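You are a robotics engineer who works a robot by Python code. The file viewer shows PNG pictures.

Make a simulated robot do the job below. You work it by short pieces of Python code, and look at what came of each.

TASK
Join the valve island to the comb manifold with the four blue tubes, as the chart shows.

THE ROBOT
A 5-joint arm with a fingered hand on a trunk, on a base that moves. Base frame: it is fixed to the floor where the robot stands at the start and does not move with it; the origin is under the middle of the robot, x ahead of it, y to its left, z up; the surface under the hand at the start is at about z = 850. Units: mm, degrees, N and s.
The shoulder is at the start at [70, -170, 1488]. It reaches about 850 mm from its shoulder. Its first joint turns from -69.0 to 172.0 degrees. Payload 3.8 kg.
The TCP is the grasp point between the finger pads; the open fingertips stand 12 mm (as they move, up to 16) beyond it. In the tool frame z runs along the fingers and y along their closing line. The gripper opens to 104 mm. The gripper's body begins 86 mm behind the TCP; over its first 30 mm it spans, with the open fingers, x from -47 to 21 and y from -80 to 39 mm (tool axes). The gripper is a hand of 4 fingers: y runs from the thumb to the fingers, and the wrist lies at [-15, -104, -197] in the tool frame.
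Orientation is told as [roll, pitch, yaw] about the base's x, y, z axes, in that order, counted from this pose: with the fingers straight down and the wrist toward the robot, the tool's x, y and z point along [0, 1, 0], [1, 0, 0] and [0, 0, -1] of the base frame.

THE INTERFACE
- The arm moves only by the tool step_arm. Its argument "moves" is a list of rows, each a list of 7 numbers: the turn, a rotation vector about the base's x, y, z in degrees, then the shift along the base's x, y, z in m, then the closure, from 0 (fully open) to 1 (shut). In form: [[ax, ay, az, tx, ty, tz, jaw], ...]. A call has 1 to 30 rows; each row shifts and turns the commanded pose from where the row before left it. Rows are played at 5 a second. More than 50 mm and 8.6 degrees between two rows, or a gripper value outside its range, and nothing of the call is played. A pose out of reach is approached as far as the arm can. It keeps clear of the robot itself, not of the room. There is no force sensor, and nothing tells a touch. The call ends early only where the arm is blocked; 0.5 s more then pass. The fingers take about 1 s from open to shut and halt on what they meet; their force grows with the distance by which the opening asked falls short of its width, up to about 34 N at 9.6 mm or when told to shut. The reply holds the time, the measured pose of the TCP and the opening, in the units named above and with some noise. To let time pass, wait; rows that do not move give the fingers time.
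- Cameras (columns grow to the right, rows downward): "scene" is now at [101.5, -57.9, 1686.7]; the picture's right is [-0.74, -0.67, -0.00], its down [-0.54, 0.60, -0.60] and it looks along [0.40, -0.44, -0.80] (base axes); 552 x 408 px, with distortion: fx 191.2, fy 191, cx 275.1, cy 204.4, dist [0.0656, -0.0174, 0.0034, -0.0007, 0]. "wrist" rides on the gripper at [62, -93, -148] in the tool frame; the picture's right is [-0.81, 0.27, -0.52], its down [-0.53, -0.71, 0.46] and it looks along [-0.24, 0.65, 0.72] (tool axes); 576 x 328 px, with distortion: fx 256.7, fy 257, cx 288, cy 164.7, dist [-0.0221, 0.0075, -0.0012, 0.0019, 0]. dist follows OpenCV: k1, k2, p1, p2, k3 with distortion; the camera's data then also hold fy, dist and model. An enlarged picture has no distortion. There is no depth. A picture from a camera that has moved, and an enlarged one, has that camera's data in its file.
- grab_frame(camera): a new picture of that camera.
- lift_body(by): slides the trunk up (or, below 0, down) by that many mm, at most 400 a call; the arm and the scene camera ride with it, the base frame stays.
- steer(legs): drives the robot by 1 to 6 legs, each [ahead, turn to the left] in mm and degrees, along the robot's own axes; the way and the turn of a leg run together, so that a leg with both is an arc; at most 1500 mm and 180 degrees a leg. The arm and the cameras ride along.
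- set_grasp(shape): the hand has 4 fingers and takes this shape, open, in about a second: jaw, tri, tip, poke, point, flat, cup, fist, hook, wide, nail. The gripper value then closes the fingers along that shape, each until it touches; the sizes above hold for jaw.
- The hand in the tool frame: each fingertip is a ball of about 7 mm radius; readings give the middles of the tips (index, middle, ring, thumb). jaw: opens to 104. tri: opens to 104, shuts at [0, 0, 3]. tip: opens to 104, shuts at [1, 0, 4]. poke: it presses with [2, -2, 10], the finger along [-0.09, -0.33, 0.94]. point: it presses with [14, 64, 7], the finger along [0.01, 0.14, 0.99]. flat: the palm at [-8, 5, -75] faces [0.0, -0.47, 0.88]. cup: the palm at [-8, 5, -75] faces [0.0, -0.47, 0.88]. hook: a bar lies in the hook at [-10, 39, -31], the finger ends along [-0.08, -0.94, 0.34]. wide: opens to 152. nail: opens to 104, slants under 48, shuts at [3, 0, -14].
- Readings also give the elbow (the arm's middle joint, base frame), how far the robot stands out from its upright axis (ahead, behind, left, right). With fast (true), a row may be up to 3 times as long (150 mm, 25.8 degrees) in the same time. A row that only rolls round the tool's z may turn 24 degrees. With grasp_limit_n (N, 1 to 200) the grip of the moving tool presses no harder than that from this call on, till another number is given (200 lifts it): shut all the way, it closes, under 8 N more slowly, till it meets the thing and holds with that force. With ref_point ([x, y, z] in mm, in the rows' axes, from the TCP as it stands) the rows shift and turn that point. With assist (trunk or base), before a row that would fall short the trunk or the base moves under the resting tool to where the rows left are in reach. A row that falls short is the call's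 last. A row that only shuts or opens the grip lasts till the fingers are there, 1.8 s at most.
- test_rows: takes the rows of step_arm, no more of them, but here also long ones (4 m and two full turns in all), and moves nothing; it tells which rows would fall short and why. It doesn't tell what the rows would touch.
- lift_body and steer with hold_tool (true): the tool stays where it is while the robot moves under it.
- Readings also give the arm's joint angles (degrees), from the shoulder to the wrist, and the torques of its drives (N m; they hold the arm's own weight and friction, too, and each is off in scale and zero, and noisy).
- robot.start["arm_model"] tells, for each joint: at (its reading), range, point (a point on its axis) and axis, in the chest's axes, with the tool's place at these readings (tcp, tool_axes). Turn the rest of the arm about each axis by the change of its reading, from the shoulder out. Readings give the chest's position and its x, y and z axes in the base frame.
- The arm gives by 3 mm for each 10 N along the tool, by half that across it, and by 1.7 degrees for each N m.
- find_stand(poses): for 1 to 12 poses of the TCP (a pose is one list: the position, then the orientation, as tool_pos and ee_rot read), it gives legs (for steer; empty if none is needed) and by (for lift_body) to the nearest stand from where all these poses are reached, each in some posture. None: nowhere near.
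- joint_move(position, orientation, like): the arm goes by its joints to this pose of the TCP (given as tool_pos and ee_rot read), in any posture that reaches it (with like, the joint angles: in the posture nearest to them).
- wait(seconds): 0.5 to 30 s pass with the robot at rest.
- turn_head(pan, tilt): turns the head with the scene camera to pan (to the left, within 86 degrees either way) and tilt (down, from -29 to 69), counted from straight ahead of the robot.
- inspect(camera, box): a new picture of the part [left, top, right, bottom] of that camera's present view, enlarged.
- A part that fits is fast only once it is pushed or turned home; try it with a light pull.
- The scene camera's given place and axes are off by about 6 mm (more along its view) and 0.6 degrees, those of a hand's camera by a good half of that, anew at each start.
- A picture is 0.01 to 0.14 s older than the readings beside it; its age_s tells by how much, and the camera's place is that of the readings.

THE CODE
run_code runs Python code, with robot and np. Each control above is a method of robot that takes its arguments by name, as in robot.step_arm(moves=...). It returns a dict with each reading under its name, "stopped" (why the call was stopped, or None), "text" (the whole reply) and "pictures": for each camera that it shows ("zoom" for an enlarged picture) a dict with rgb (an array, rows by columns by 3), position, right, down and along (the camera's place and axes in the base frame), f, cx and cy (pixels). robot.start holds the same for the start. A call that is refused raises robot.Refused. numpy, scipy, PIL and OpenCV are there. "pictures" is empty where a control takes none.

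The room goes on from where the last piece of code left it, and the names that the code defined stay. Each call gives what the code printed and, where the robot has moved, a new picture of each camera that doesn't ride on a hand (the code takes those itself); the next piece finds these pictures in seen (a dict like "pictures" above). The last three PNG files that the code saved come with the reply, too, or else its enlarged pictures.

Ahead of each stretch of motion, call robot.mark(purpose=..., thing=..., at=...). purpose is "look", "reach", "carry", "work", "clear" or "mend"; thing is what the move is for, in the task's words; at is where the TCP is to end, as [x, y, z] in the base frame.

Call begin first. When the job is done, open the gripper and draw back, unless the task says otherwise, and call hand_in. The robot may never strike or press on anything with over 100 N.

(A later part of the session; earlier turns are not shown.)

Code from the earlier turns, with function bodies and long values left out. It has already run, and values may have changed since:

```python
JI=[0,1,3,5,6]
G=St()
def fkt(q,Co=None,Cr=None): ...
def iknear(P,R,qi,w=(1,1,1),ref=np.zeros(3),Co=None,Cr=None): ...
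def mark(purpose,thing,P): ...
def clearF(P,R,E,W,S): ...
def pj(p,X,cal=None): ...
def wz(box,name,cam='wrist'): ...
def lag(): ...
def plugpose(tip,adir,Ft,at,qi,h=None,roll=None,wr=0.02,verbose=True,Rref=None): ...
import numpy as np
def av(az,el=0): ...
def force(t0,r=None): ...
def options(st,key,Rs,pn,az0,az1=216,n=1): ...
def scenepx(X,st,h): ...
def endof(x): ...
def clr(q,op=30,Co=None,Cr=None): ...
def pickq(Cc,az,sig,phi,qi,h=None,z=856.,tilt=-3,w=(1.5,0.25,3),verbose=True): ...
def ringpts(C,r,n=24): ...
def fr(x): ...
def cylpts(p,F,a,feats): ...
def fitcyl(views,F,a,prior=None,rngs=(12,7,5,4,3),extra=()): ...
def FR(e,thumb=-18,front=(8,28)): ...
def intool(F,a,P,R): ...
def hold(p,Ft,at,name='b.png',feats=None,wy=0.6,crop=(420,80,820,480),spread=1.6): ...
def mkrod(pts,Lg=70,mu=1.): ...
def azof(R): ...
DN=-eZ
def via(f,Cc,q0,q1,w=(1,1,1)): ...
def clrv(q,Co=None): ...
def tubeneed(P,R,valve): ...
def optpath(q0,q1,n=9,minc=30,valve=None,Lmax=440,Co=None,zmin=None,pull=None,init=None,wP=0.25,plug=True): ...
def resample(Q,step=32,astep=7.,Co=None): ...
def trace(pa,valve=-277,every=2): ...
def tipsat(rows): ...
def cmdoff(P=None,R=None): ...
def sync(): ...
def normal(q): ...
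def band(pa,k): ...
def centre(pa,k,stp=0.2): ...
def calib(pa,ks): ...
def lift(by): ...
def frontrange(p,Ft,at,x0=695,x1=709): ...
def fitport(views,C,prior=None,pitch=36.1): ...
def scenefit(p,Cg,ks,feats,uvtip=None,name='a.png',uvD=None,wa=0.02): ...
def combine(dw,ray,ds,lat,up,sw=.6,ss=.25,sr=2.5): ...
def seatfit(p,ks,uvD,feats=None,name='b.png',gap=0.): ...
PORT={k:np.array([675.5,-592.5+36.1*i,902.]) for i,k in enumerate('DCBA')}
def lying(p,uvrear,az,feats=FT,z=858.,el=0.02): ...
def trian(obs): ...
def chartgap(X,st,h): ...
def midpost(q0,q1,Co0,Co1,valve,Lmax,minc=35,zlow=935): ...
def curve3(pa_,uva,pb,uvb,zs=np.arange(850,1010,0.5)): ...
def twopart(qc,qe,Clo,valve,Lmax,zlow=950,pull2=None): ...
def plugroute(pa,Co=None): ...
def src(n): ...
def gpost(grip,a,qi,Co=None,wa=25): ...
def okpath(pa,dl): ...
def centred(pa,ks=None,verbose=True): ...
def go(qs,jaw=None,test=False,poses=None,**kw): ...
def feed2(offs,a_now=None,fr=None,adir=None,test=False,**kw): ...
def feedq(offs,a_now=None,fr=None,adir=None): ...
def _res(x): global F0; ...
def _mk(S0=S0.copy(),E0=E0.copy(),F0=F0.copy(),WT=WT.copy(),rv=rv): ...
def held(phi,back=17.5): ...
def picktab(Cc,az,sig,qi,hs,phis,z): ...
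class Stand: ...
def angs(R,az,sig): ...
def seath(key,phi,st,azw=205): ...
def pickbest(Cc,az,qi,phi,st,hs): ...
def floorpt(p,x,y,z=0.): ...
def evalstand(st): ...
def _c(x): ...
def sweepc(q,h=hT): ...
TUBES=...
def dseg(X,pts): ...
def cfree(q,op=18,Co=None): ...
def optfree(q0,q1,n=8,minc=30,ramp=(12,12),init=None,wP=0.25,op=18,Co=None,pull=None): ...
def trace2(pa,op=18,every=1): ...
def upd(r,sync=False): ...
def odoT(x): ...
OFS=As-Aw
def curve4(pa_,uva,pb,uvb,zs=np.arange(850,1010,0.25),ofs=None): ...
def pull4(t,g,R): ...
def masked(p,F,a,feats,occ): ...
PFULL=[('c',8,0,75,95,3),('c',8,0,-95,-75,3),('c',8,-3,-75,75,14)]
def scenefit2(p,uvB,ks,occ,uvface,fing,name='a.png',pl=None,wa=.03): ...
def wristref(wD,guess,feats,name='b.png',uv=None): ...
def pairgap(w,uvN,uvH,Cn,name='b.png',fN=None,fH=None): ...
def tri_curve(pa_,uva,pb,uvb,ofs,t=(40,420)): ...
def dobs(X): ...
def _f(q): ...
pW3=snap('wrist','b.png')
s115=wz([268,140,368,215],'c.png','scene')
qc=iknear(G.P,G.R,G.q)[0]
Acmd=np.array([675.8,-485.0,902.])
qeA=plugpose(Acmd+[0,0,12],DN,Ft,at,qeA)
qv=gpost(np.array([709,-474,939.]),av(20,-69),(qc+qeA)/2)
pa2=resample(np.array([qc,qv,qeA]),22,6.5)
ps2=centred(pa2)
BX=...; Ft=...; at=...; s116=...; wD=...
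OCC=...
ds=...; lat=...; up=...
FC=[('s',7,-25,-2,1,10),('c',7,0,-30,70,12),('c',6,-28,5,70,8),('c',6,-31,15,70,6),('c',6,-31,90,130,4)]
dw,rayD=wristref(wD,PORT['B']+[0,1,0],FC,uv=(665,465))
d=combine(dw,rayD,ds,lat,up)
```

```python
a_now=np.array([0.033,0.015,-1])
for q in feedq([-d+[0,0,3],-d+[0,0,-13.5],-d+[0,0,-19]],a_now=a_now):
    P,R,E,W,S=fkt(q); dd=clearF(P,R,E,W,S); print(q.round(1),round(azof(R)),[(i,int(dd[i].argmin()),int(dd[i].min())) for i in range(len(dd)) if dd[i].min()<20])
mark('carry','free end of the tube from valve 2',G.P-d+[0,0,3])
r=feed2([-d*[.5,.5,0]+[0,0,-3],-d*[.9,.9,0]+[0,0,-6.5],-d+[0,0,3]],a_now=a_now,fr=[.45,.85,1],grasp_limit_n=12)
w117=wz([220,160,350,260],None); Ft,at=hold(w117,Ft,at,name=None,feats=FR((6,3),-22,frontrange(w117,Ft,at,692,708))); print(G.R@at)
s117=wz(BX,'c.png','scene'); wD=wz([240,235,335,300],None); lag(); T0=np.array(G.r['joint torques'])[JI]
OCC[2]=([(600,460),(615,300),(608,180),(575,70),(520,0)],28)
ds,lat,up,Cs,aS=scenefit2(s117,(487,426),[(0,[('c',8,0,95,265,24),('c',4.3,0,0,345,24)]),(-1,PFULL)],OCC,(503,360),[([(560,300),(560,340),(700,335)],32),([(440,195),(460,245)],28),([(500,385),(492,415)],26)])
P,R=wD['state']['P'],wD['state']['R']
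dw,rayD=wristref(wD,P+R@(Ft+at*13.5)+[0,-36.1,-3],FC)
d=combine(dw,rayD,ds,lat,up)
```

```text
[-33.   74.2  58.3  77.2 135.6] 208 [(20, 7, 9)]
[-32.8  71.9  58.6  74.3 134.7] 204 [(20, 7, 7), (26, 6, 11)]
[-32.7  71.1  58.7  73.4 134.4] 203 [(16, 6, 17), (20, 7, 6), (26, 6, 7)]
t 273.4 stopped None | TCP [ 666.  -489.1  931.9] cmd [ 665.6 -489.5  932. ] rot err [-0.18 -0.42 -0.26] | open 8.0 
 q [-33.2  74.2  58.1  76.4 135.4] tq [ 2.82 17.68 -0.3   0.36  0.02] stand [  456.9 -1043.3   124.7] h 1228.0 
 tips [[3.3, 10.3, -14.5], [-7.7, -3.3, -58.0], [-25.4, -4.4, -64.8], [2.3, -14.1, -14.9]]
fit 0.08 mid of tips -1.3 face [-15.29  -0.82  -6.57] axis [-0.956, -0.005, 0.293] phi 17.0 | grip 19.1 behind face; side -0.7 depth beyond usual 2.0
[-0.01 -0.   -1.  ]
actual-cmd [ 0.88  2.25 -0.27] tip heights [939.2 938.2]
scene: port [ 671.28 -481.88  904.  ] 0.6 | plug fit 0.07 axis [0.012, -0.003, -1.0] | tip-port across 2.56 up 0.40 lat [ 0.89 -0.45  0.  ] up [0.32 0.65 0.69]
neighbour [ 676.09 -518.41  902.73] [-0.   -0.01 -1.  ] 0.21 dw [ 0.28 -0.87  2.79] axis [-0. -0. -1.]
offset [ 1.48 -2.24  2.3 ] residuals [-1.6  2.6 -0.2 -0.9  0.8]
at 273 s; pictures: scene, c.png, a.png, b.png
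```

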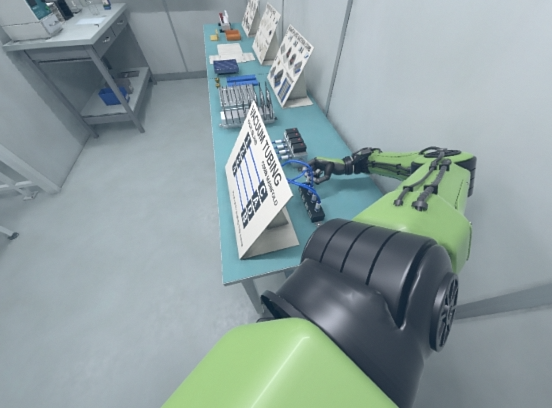

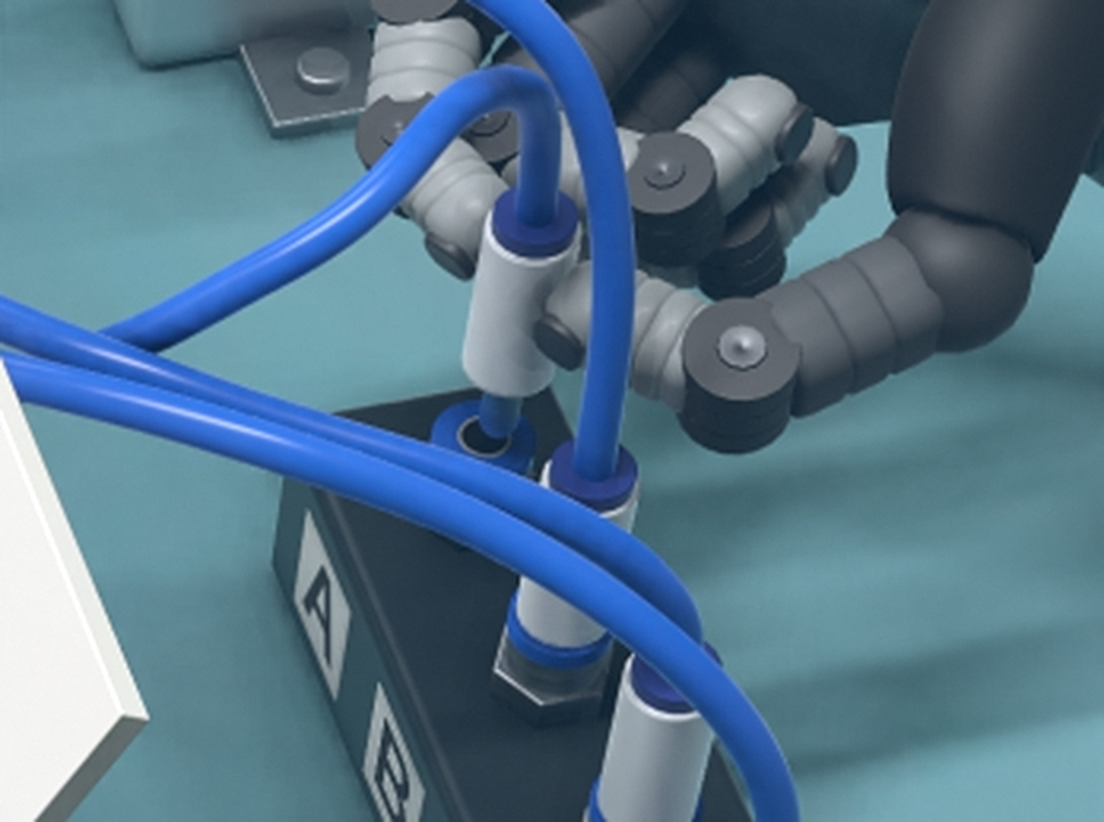

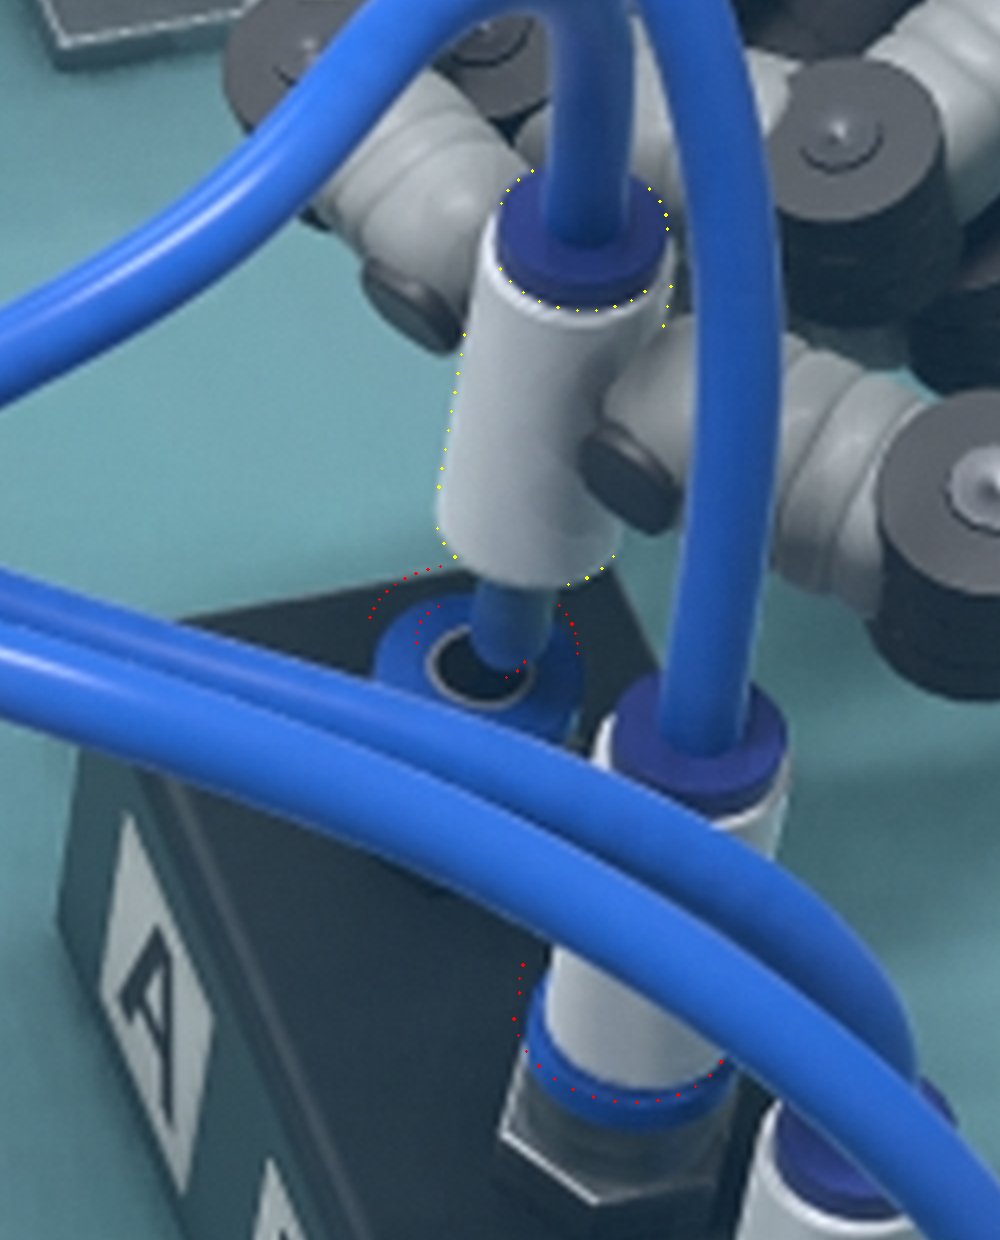

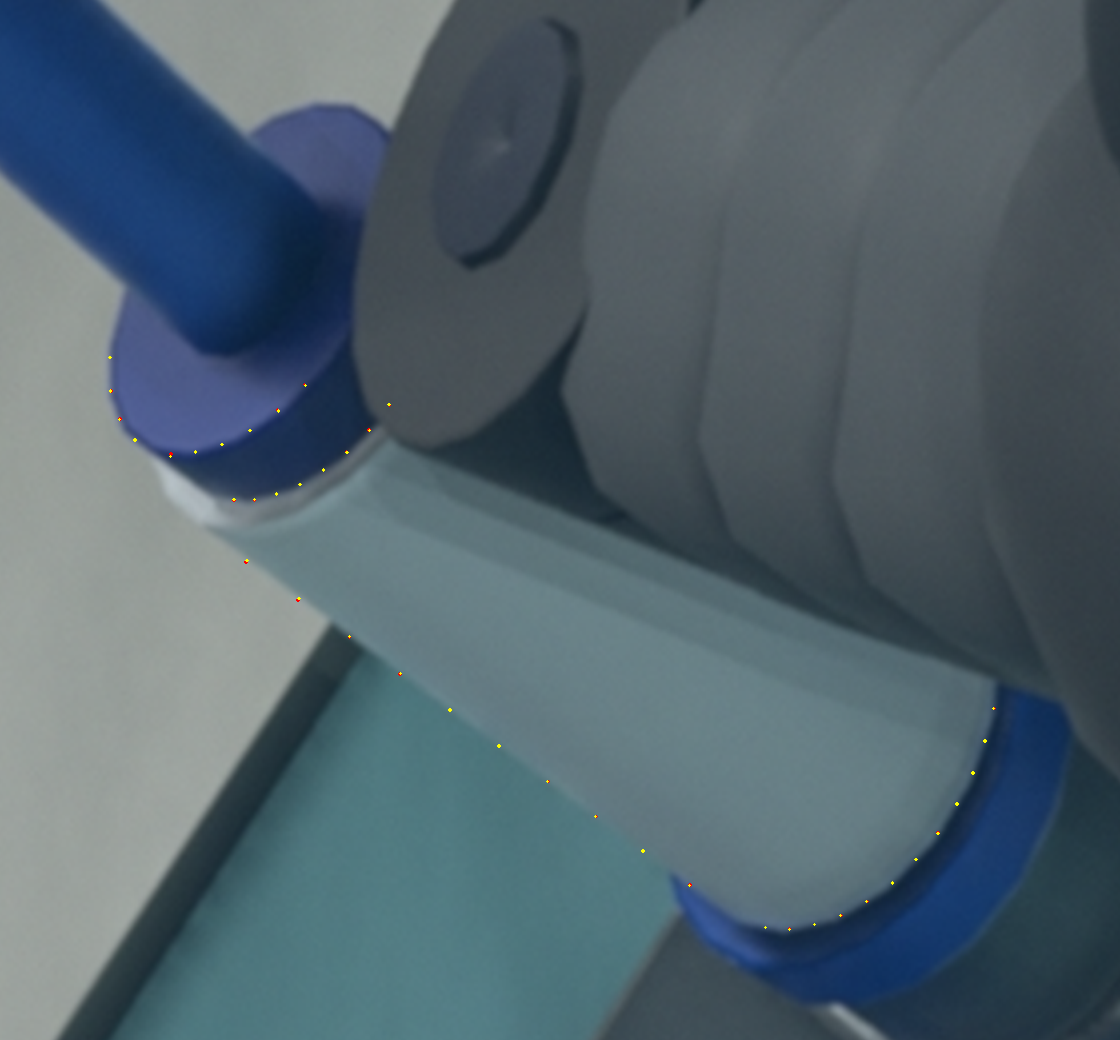

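```python
OCC=[([(0,317),(200,397),(400,457),(520,502),(620,557),(680,612)],32),([(0,377),(200,427),(400,492),(520,552),(640,627),(740,712),(780,812)],32),([(597,470),(613,300),(605,180),(572,70),(520,0)],28)]
ds,lat,up,Cs,aS=scenefit2(s117,(484,437),[(0,[('c',8,0,95,265,24),('c',4.3,0,0,345,24)]),(-1,PFULL)],OCC,(506,362),[([(560,300),(560,340),(700,335)],32),([(440,195),(460,245)],28),([(501,405),(497,422)],25)])
d=combine(dw,rayD,ds,lat,up)
```

```text
scene: port [ 671.   -484.68  904.  ] 0.18 | plug fit 0.07 axis [0.011, -0.003, -1.0] | tip-port across 1.55 up 2.29 lat [ 0.89 -0.45  0.  ] up [0.33 0.65 0.69]
offset [ 1.27 -0.89  3.59] residuals [-0.1  0.1 -0.5 -0.1  0. ]
at 273 s; pictures: a.png
```

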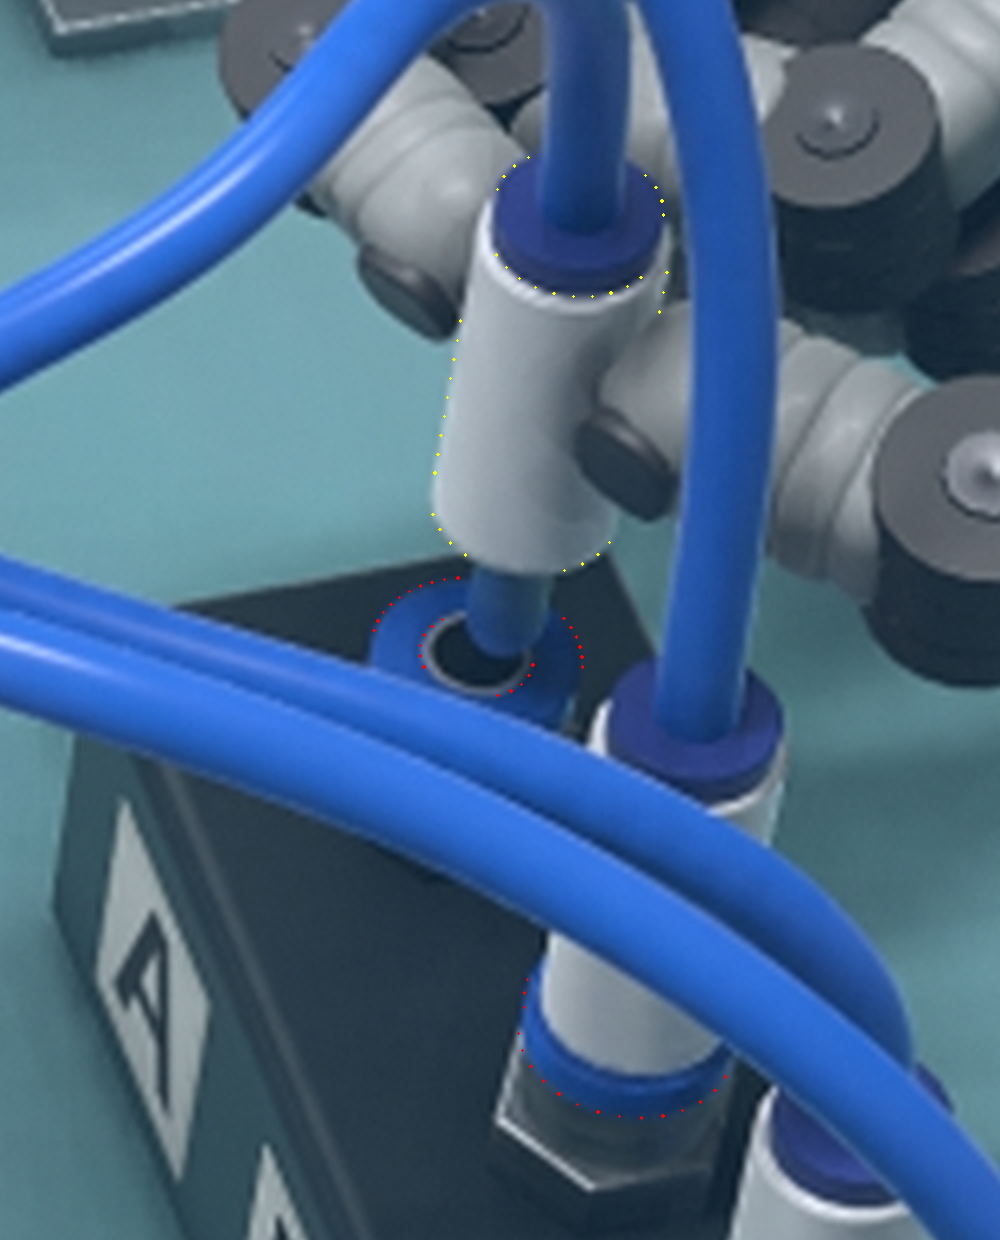

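```python
print(np.array(feedq([(0,0,0),(-1.3,0.9,-1.8),(-1.3,0.9,-8)])).round(2))
mark('carry','free end of the tube from valve 2',G.P+[-1.3,0.9,-1.8])
r=feed2([(-0.9,0.6,-0.8),(-1.3,0.9,-1.8)],grasp_limit_n=12)
s118=wz(BX,'c.png','scene'); wD=wz([240,235,335,300],None); lag(); force(T0)
ds,lat,up,Cs,aS=scenefit2(s118,pj(s118,Cs),[(0,[('c',8,0,95,265,24),('c',4.3,0,0,345,24)]),(-1,PFULL)],OCC,(498,370),[([(552,308),(552,348),(700,343)],32),([(432,203),(452,253)],28),([(493,410),(489,430)],25)])
P,R=wD['state']['P'],wD['state']['R']
dw,rayD=wristref(wD,P+R@(Ft+at*13.5)+[0,-36.1,-2],FC)
d=combine(dw,rayD,ds,lat,up)
```

```text
[[-32.98  74.25  58.31  77.21 135.55]
 [-32.87  73.99  58.56  76.54 135.55]
 [-32.82  73.12  58.68  75.46 135.22]]
t 274.3 stopped None | TCP [ 664.3 -487.8  929.6] cmd [ 664.3 -488.5  930.2] rot err [-0.18 -0.42 -0.38] | open 8.0 
 q [-33.   73.9  58.4  75.6 135.4] tq [ 2.33 17.25 -0.38  0.4  -0.04] stand [  456.8 -1043.6   124.7] h 1228.0 
 tips [[3.3, 10.3, -14.5], [-7.7, -3.3, -58.0], [-25.4, -4.4, -64.8], [2.3, -14.1, -14.9]]
actual-cmd [ 0.31  3.02 -1.05] tip heights [936.6 935.7]
hand pushes with [ 0.3 -1.1 -1.2] N; rest [ 0.15  0.14 -0.06  0.01 -0.01]
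scene: port [ 670.9  -484.68  904.  ] 0.19 | plug fit 0.07 axis [0.011, -0.002, -1.0] | tip-port across -0.29 up 1.64 lat [ 0.89 -0.45  0.  ] up [0.33 0.65 0.69]
neighbour [ 675.77 -518.15  902.01] [-0.   -0.01 -1.  ] 0.2 dw [-1.16  0.49  0.95] axis [ 0. -0. -1.]
offset [-0.07  0.53  1.91] residuals [ 0.   0.  -0.6 -0.  -0. ]
at 274 s; pictures: scene, c.png, a.png, b.png
```

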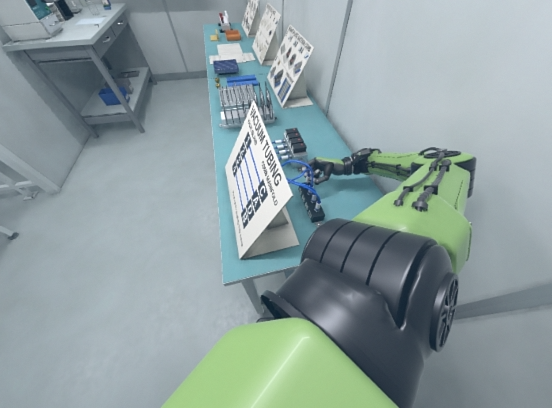

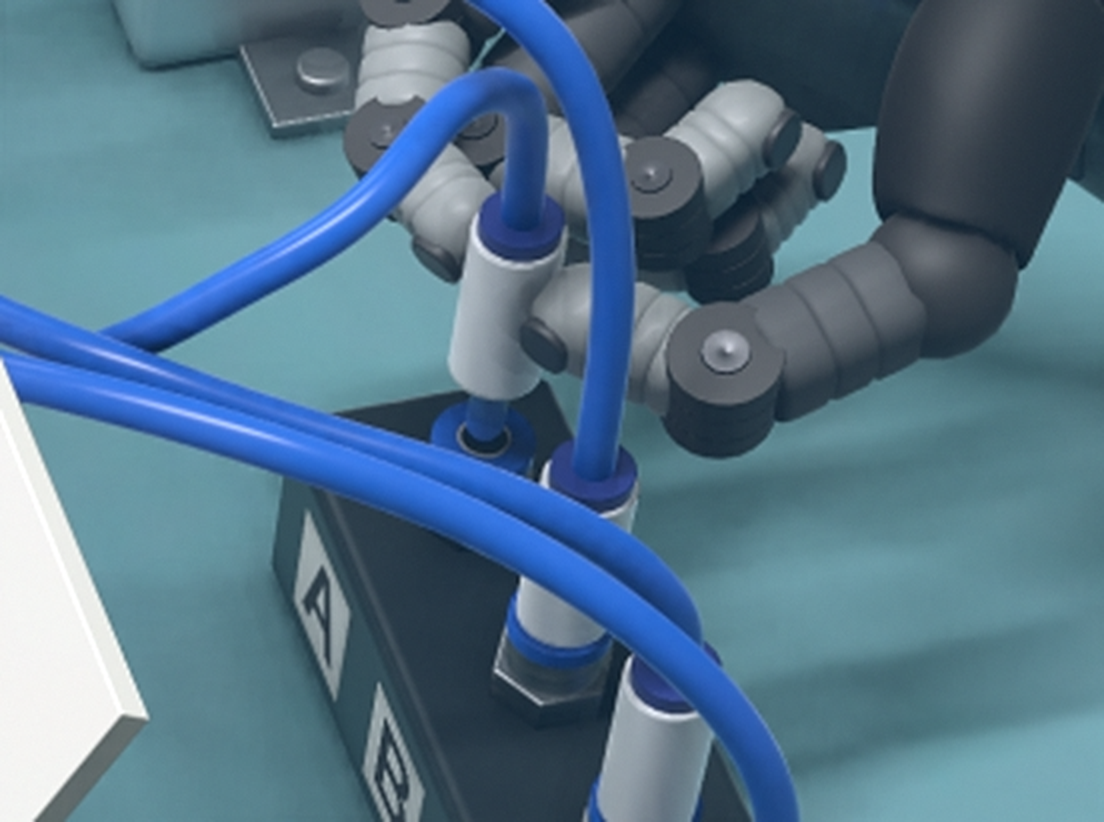

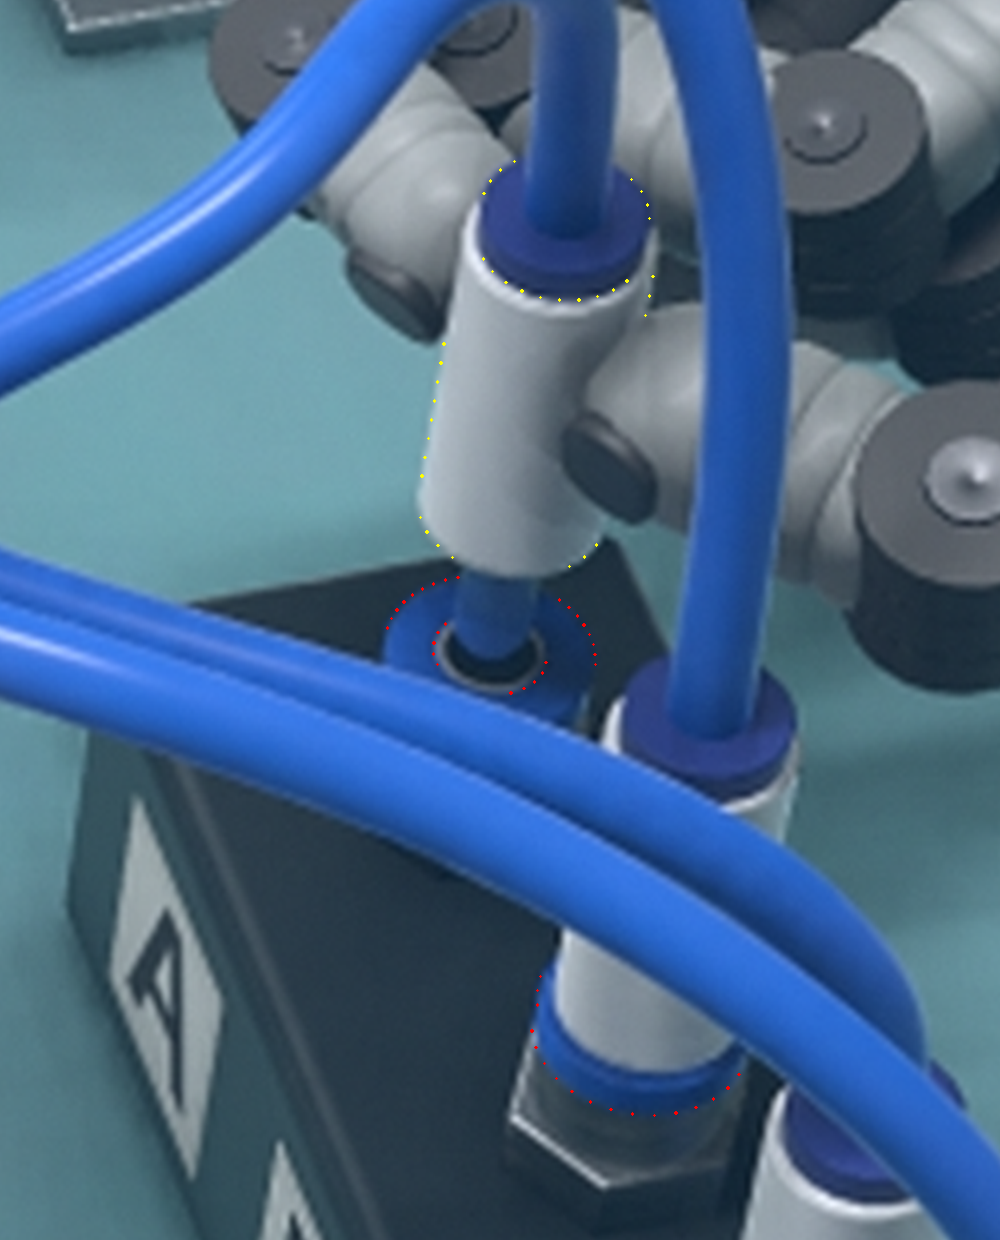

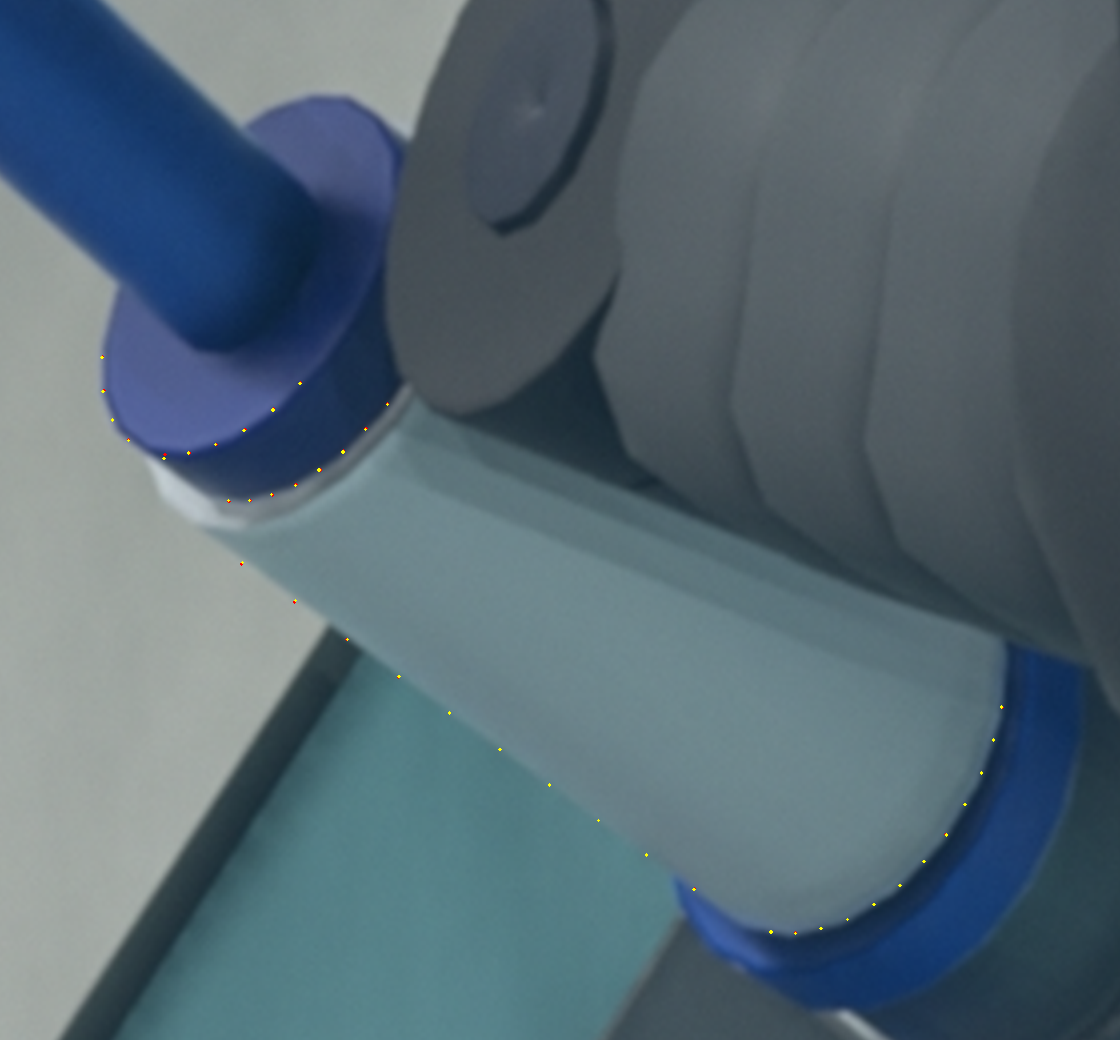

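```python
mark('work','push the coupling of tube 2 into port A',G.P+[0,0,-22])
r=feed2([(0.05,-0.3,-2),(0.05,-0.35,-4),(0.05,-0.35,-5.5)],grasp_limit_n=12)
force(T0); lag()
s119=wz(BX,'c.png','scene')
ds,lat,up,Cs,aS=scenefit2(s119,pj(s119,Cs),[(0,[('c',8,0,95,130,6),('c',8,0,230,265,6),('c',4.3,0,-90,90,12)]),(-1,PFULL)],OCC,(490,398),[([(546,336),(546,376),(700,371)],32),([(426,231),(446,281)],28),([(486,425),(484,432)],22)])
```

```text
t 275.3 stopped None | TCP [ 664.7 -488.8  924.2] cmd [ 664.2 -488.7  924.7] rot err [ 0.03 -0.2  -0.21] | open 8.0 
 q [-32.8  73.1  58.4  75.1 135.1] tq [ 1.23 16.28 -0.26  0.22 -0.1 ] stand [  456.6 -1044.3   124.7] h 1228.0 
 tips [[3.3, 10.3, -14.5], [-7.7, -3.3, -58.0], [-25.4, -4.4, -64.8], [2.3, -14.1, -14.9]]
hand pushes with [ 0.1 -1.8 -3.5] N; rest [-0.21 -0.05  0.1  -0.01  0.01]
actual-cmd [-0.04  2.37  0.17] tip heights [932.3 931.3]
scene: port [ 670.99 -484.63  904.  ] 0.17 | plug fit 0.1 axis [0.022, 0.001, -1.0] | tip-port across -0.03 up -2.12 lat [ 0.89 -0.45  0.  ] up [0.33 0.65 0.69]
at 275 s; pictures: scene, c.png, a.png
```

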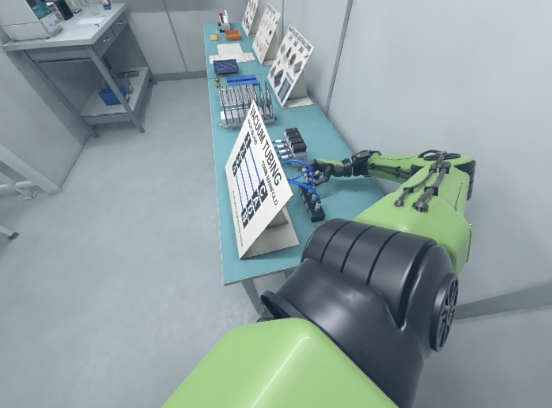

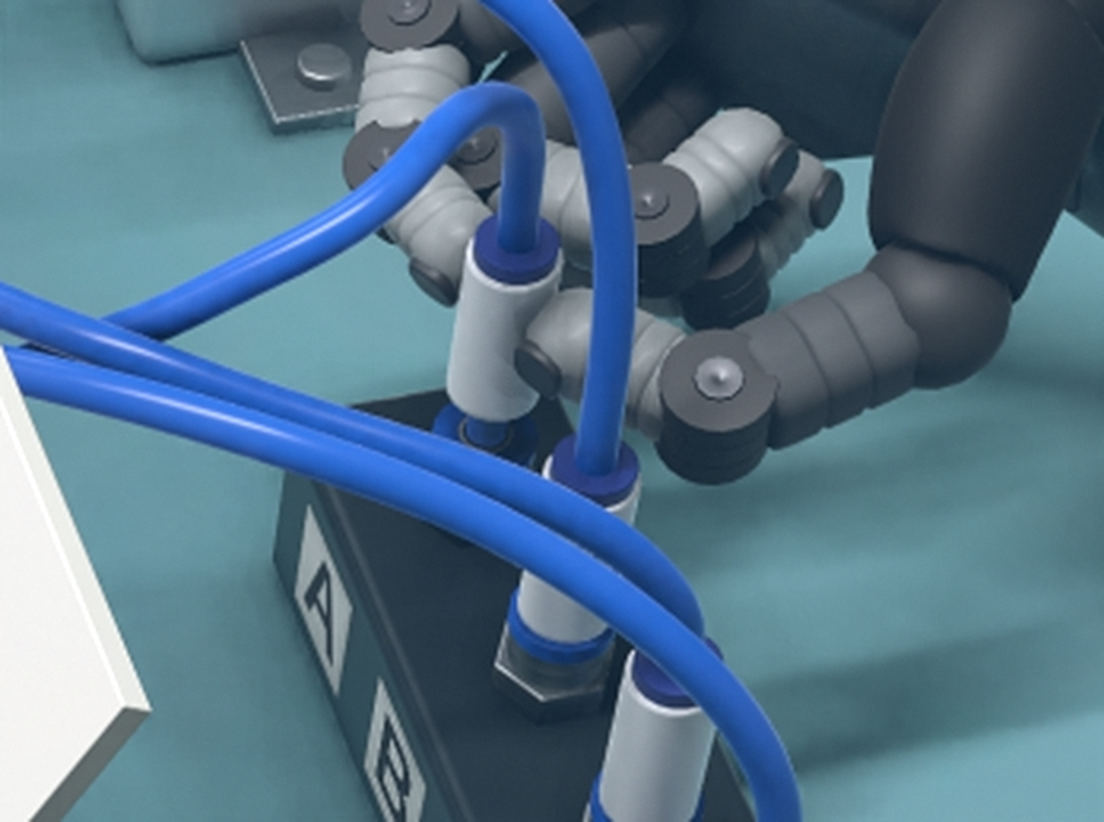

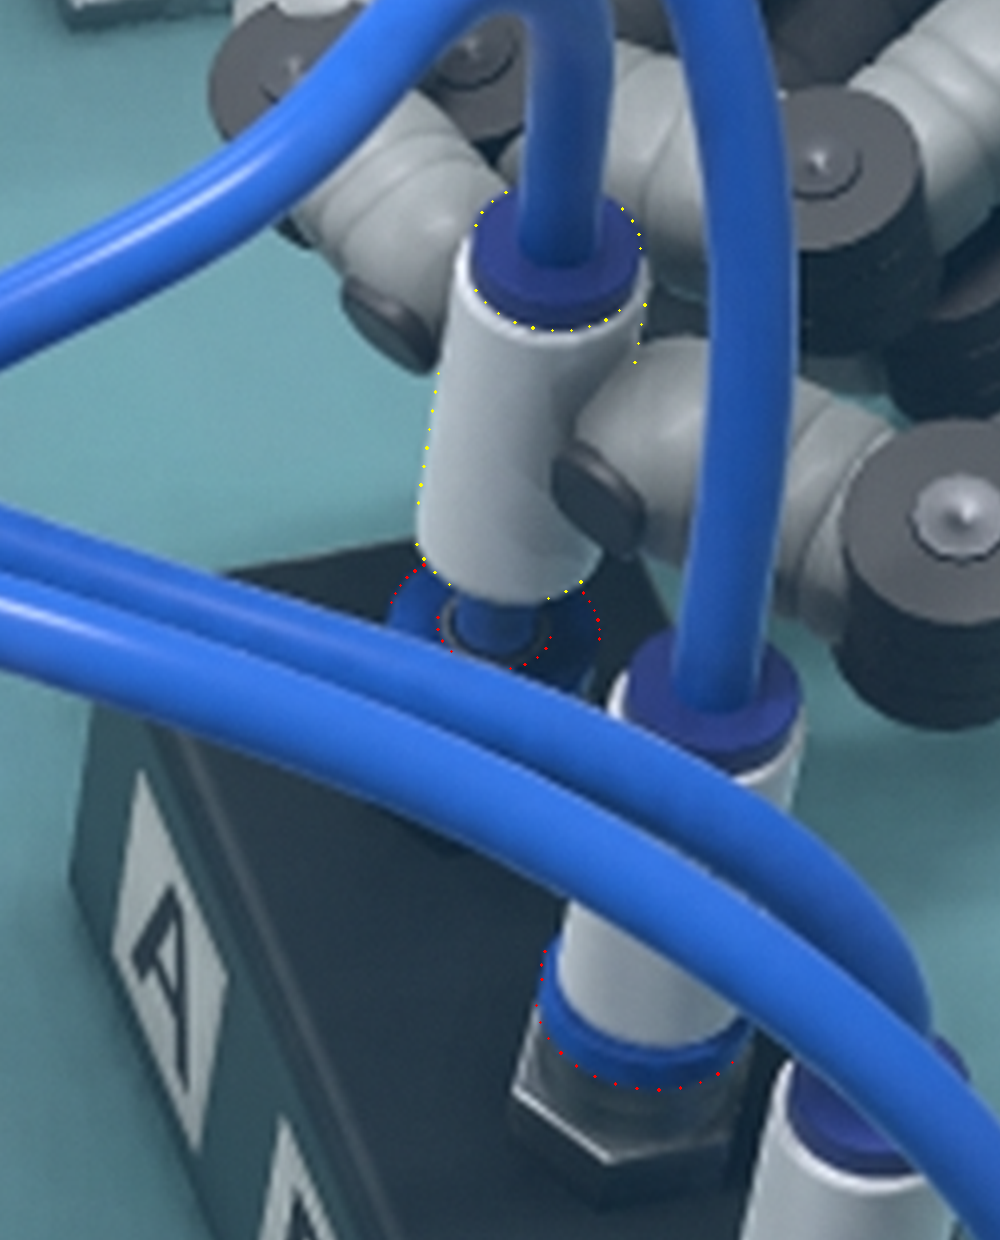

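```python
mark('work','push the coupling of tube 2 home in port A',G.P+[0,0,-17])
r=feed2([(0,0,-z) for z in (3,6,9,12,15,17)],grasp_limit_n=20)
force(T0); lag()
w=wz([220,160,350,260],'b.png'); s120=wz(BX,'c.png','scene')
```

```text
t 276.7 stopped None | TCP [ 662.8 -487.6  913.2] cmd [ 664.  -488.2  907.7] rot err [ 0.31 -0.41  0.35] | open 7.3 
 q [-32.5  71.1  58.6  72.5 134.2] tq [-1.93 11.88 -1.47 -0.75 -0.35] stand [  455.6 -1043.7   124.7] h 1228.0 
 tips [[4.4, 9.9, -14.4], [-7.7, -3.3, -58.0], [-25.1, -3.8, -66.4], [2.9, -13.3, -16.0]]
hand pushes with [  1.5  -3.3 -12.6] N; rest [-0.26 -1.57  0.05 -0.03  0.05]
actual-cmd [-0.42  1.99  3.05] tip heights [919.3 918.1]
at 277 s; pictures: scene, b.png, c.png
```

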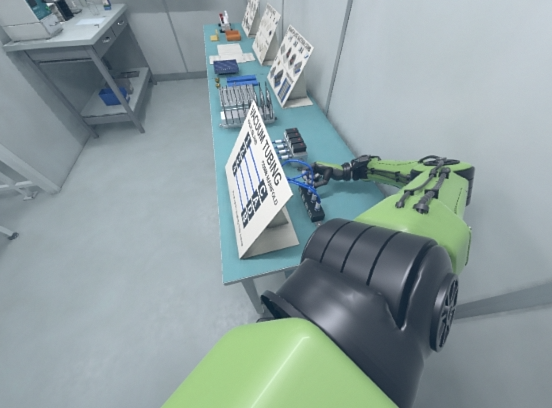

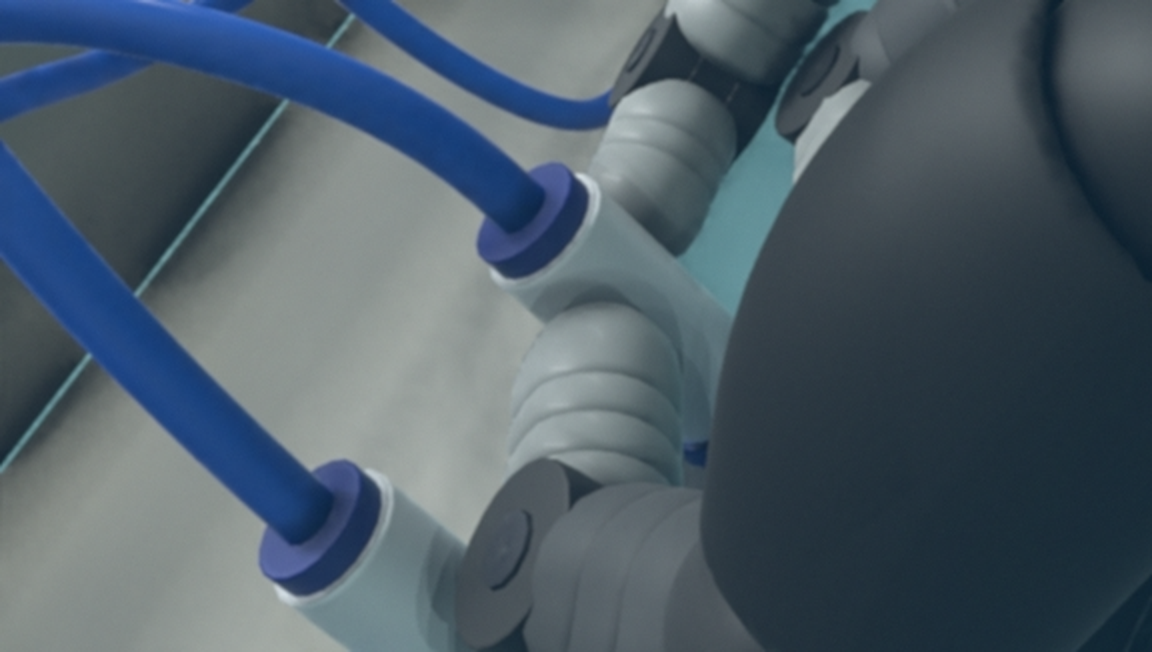

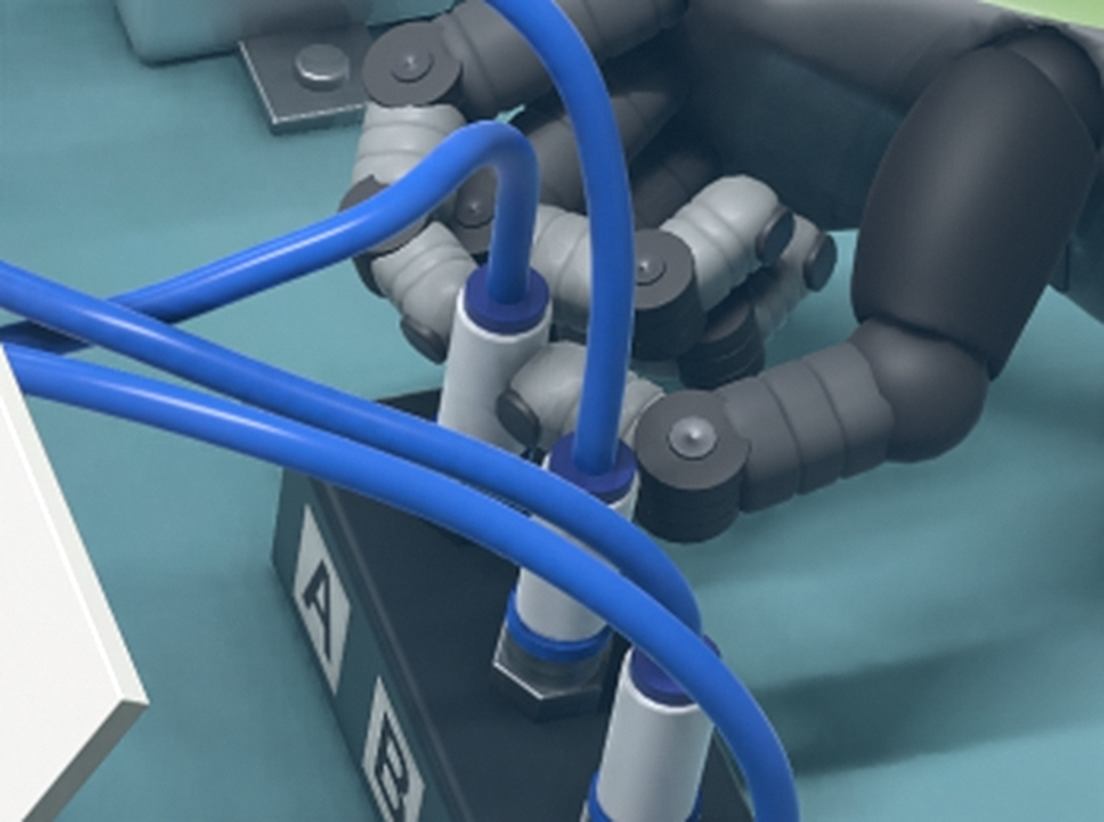

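```python
REAR=[('c',6,-28,-60,60,12),('c',6,-31,-60,70,10),('c',6,-31,95,125,4),('c',6,-31,240,265,4)]
pairgap(w,(312,520),(525,212),PORT['B'],name='a.png',fN=REAR+[('s',7,-26,-22,1,4),('s',7,-26,-20,-1,4)],fH=REAR+[('s',7,-25,-8,-1,10),('s',7,-26,-22,1,3)])
```

```text
held minus neighbour [-0.01 -0.04 -0.13] axes [-0.02 -0.02  0.    0.01] fit 0.1
at 277 s; pictures: a.png
```

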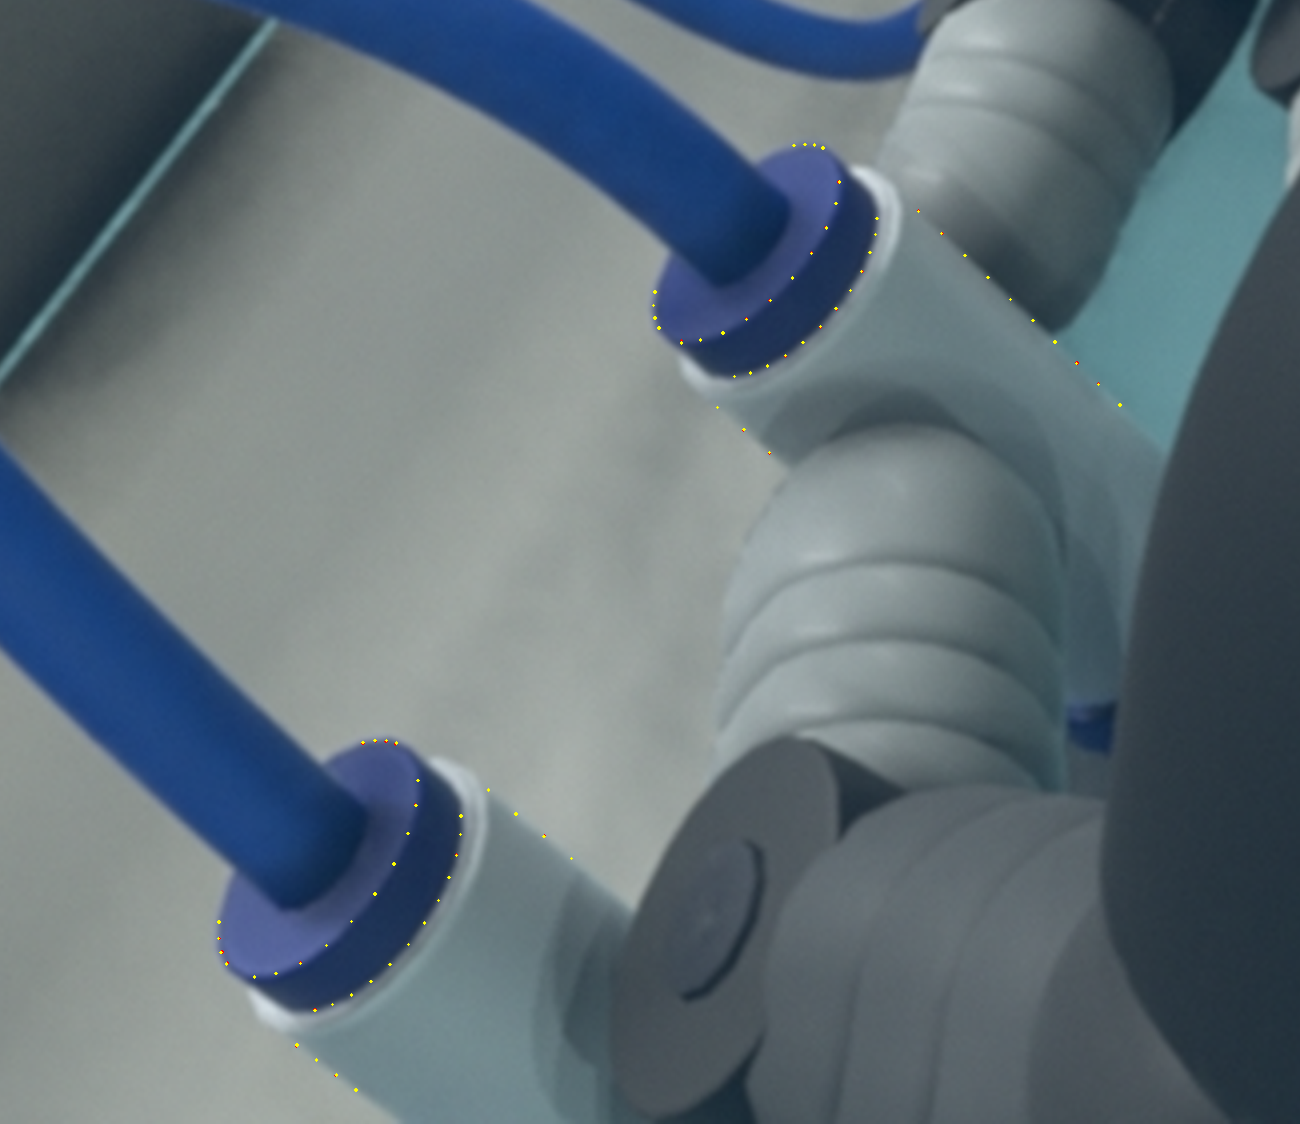

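```python
mark('work','light pull on the coupling in port A',G.P+[0,0,10])
r=feed2([(0,0,z) for z in (3,6,8.5,10)],grasp_limit_n=20)
force(T0); lag()
w=wz([220,160,350,260],'b.png'); s121=wz(BX,'c.png','scene')
pairgap(w,(318,522),(535,228),PORT['B'],name='a.png',fN=REAR+[('s',7,-26,-22,1,4),('s',7,-26,-20,-1,4)],fH=REAR+[('s',7,-25,-8,-1,10),('s',7,-26,-22,1,3)])
```

```text
t 278.0 stopped None | TCP [ 663.5 -487.7  915.8] cmd [ 664.1 -488.5  917.7] rot err [-0.07 -0.25 -0.38] | open 5.7 
 q [-32.9  71.9  58.7  73.6 134.5] tq [ 6.56 21.55  0.54  0.85  0.09] stand [  456.3 -1042.7   124.7] h 1228.0 
 tips [[4.4, 10.5, -13.5], [-7.7, -3.3, -58.0], [-25.1, -3.8, -66.4], [1.0, -13.4, -15.9]]
hand pushes with [-4.1  1.8  4.5] N; rest [ 1.38  2.21 -0.6   0.09 -0.1 ]
actual-cmd [ 0.87  0.65 -2.83] tip heights [923.  920.4]
held minus neighbour [0.02 0.56 1.73] axes [ 0.18 -0.09  0.   -0.  ] fit 0.29
at 278 s; pictures: scene, b.png, c.png, a.png
```

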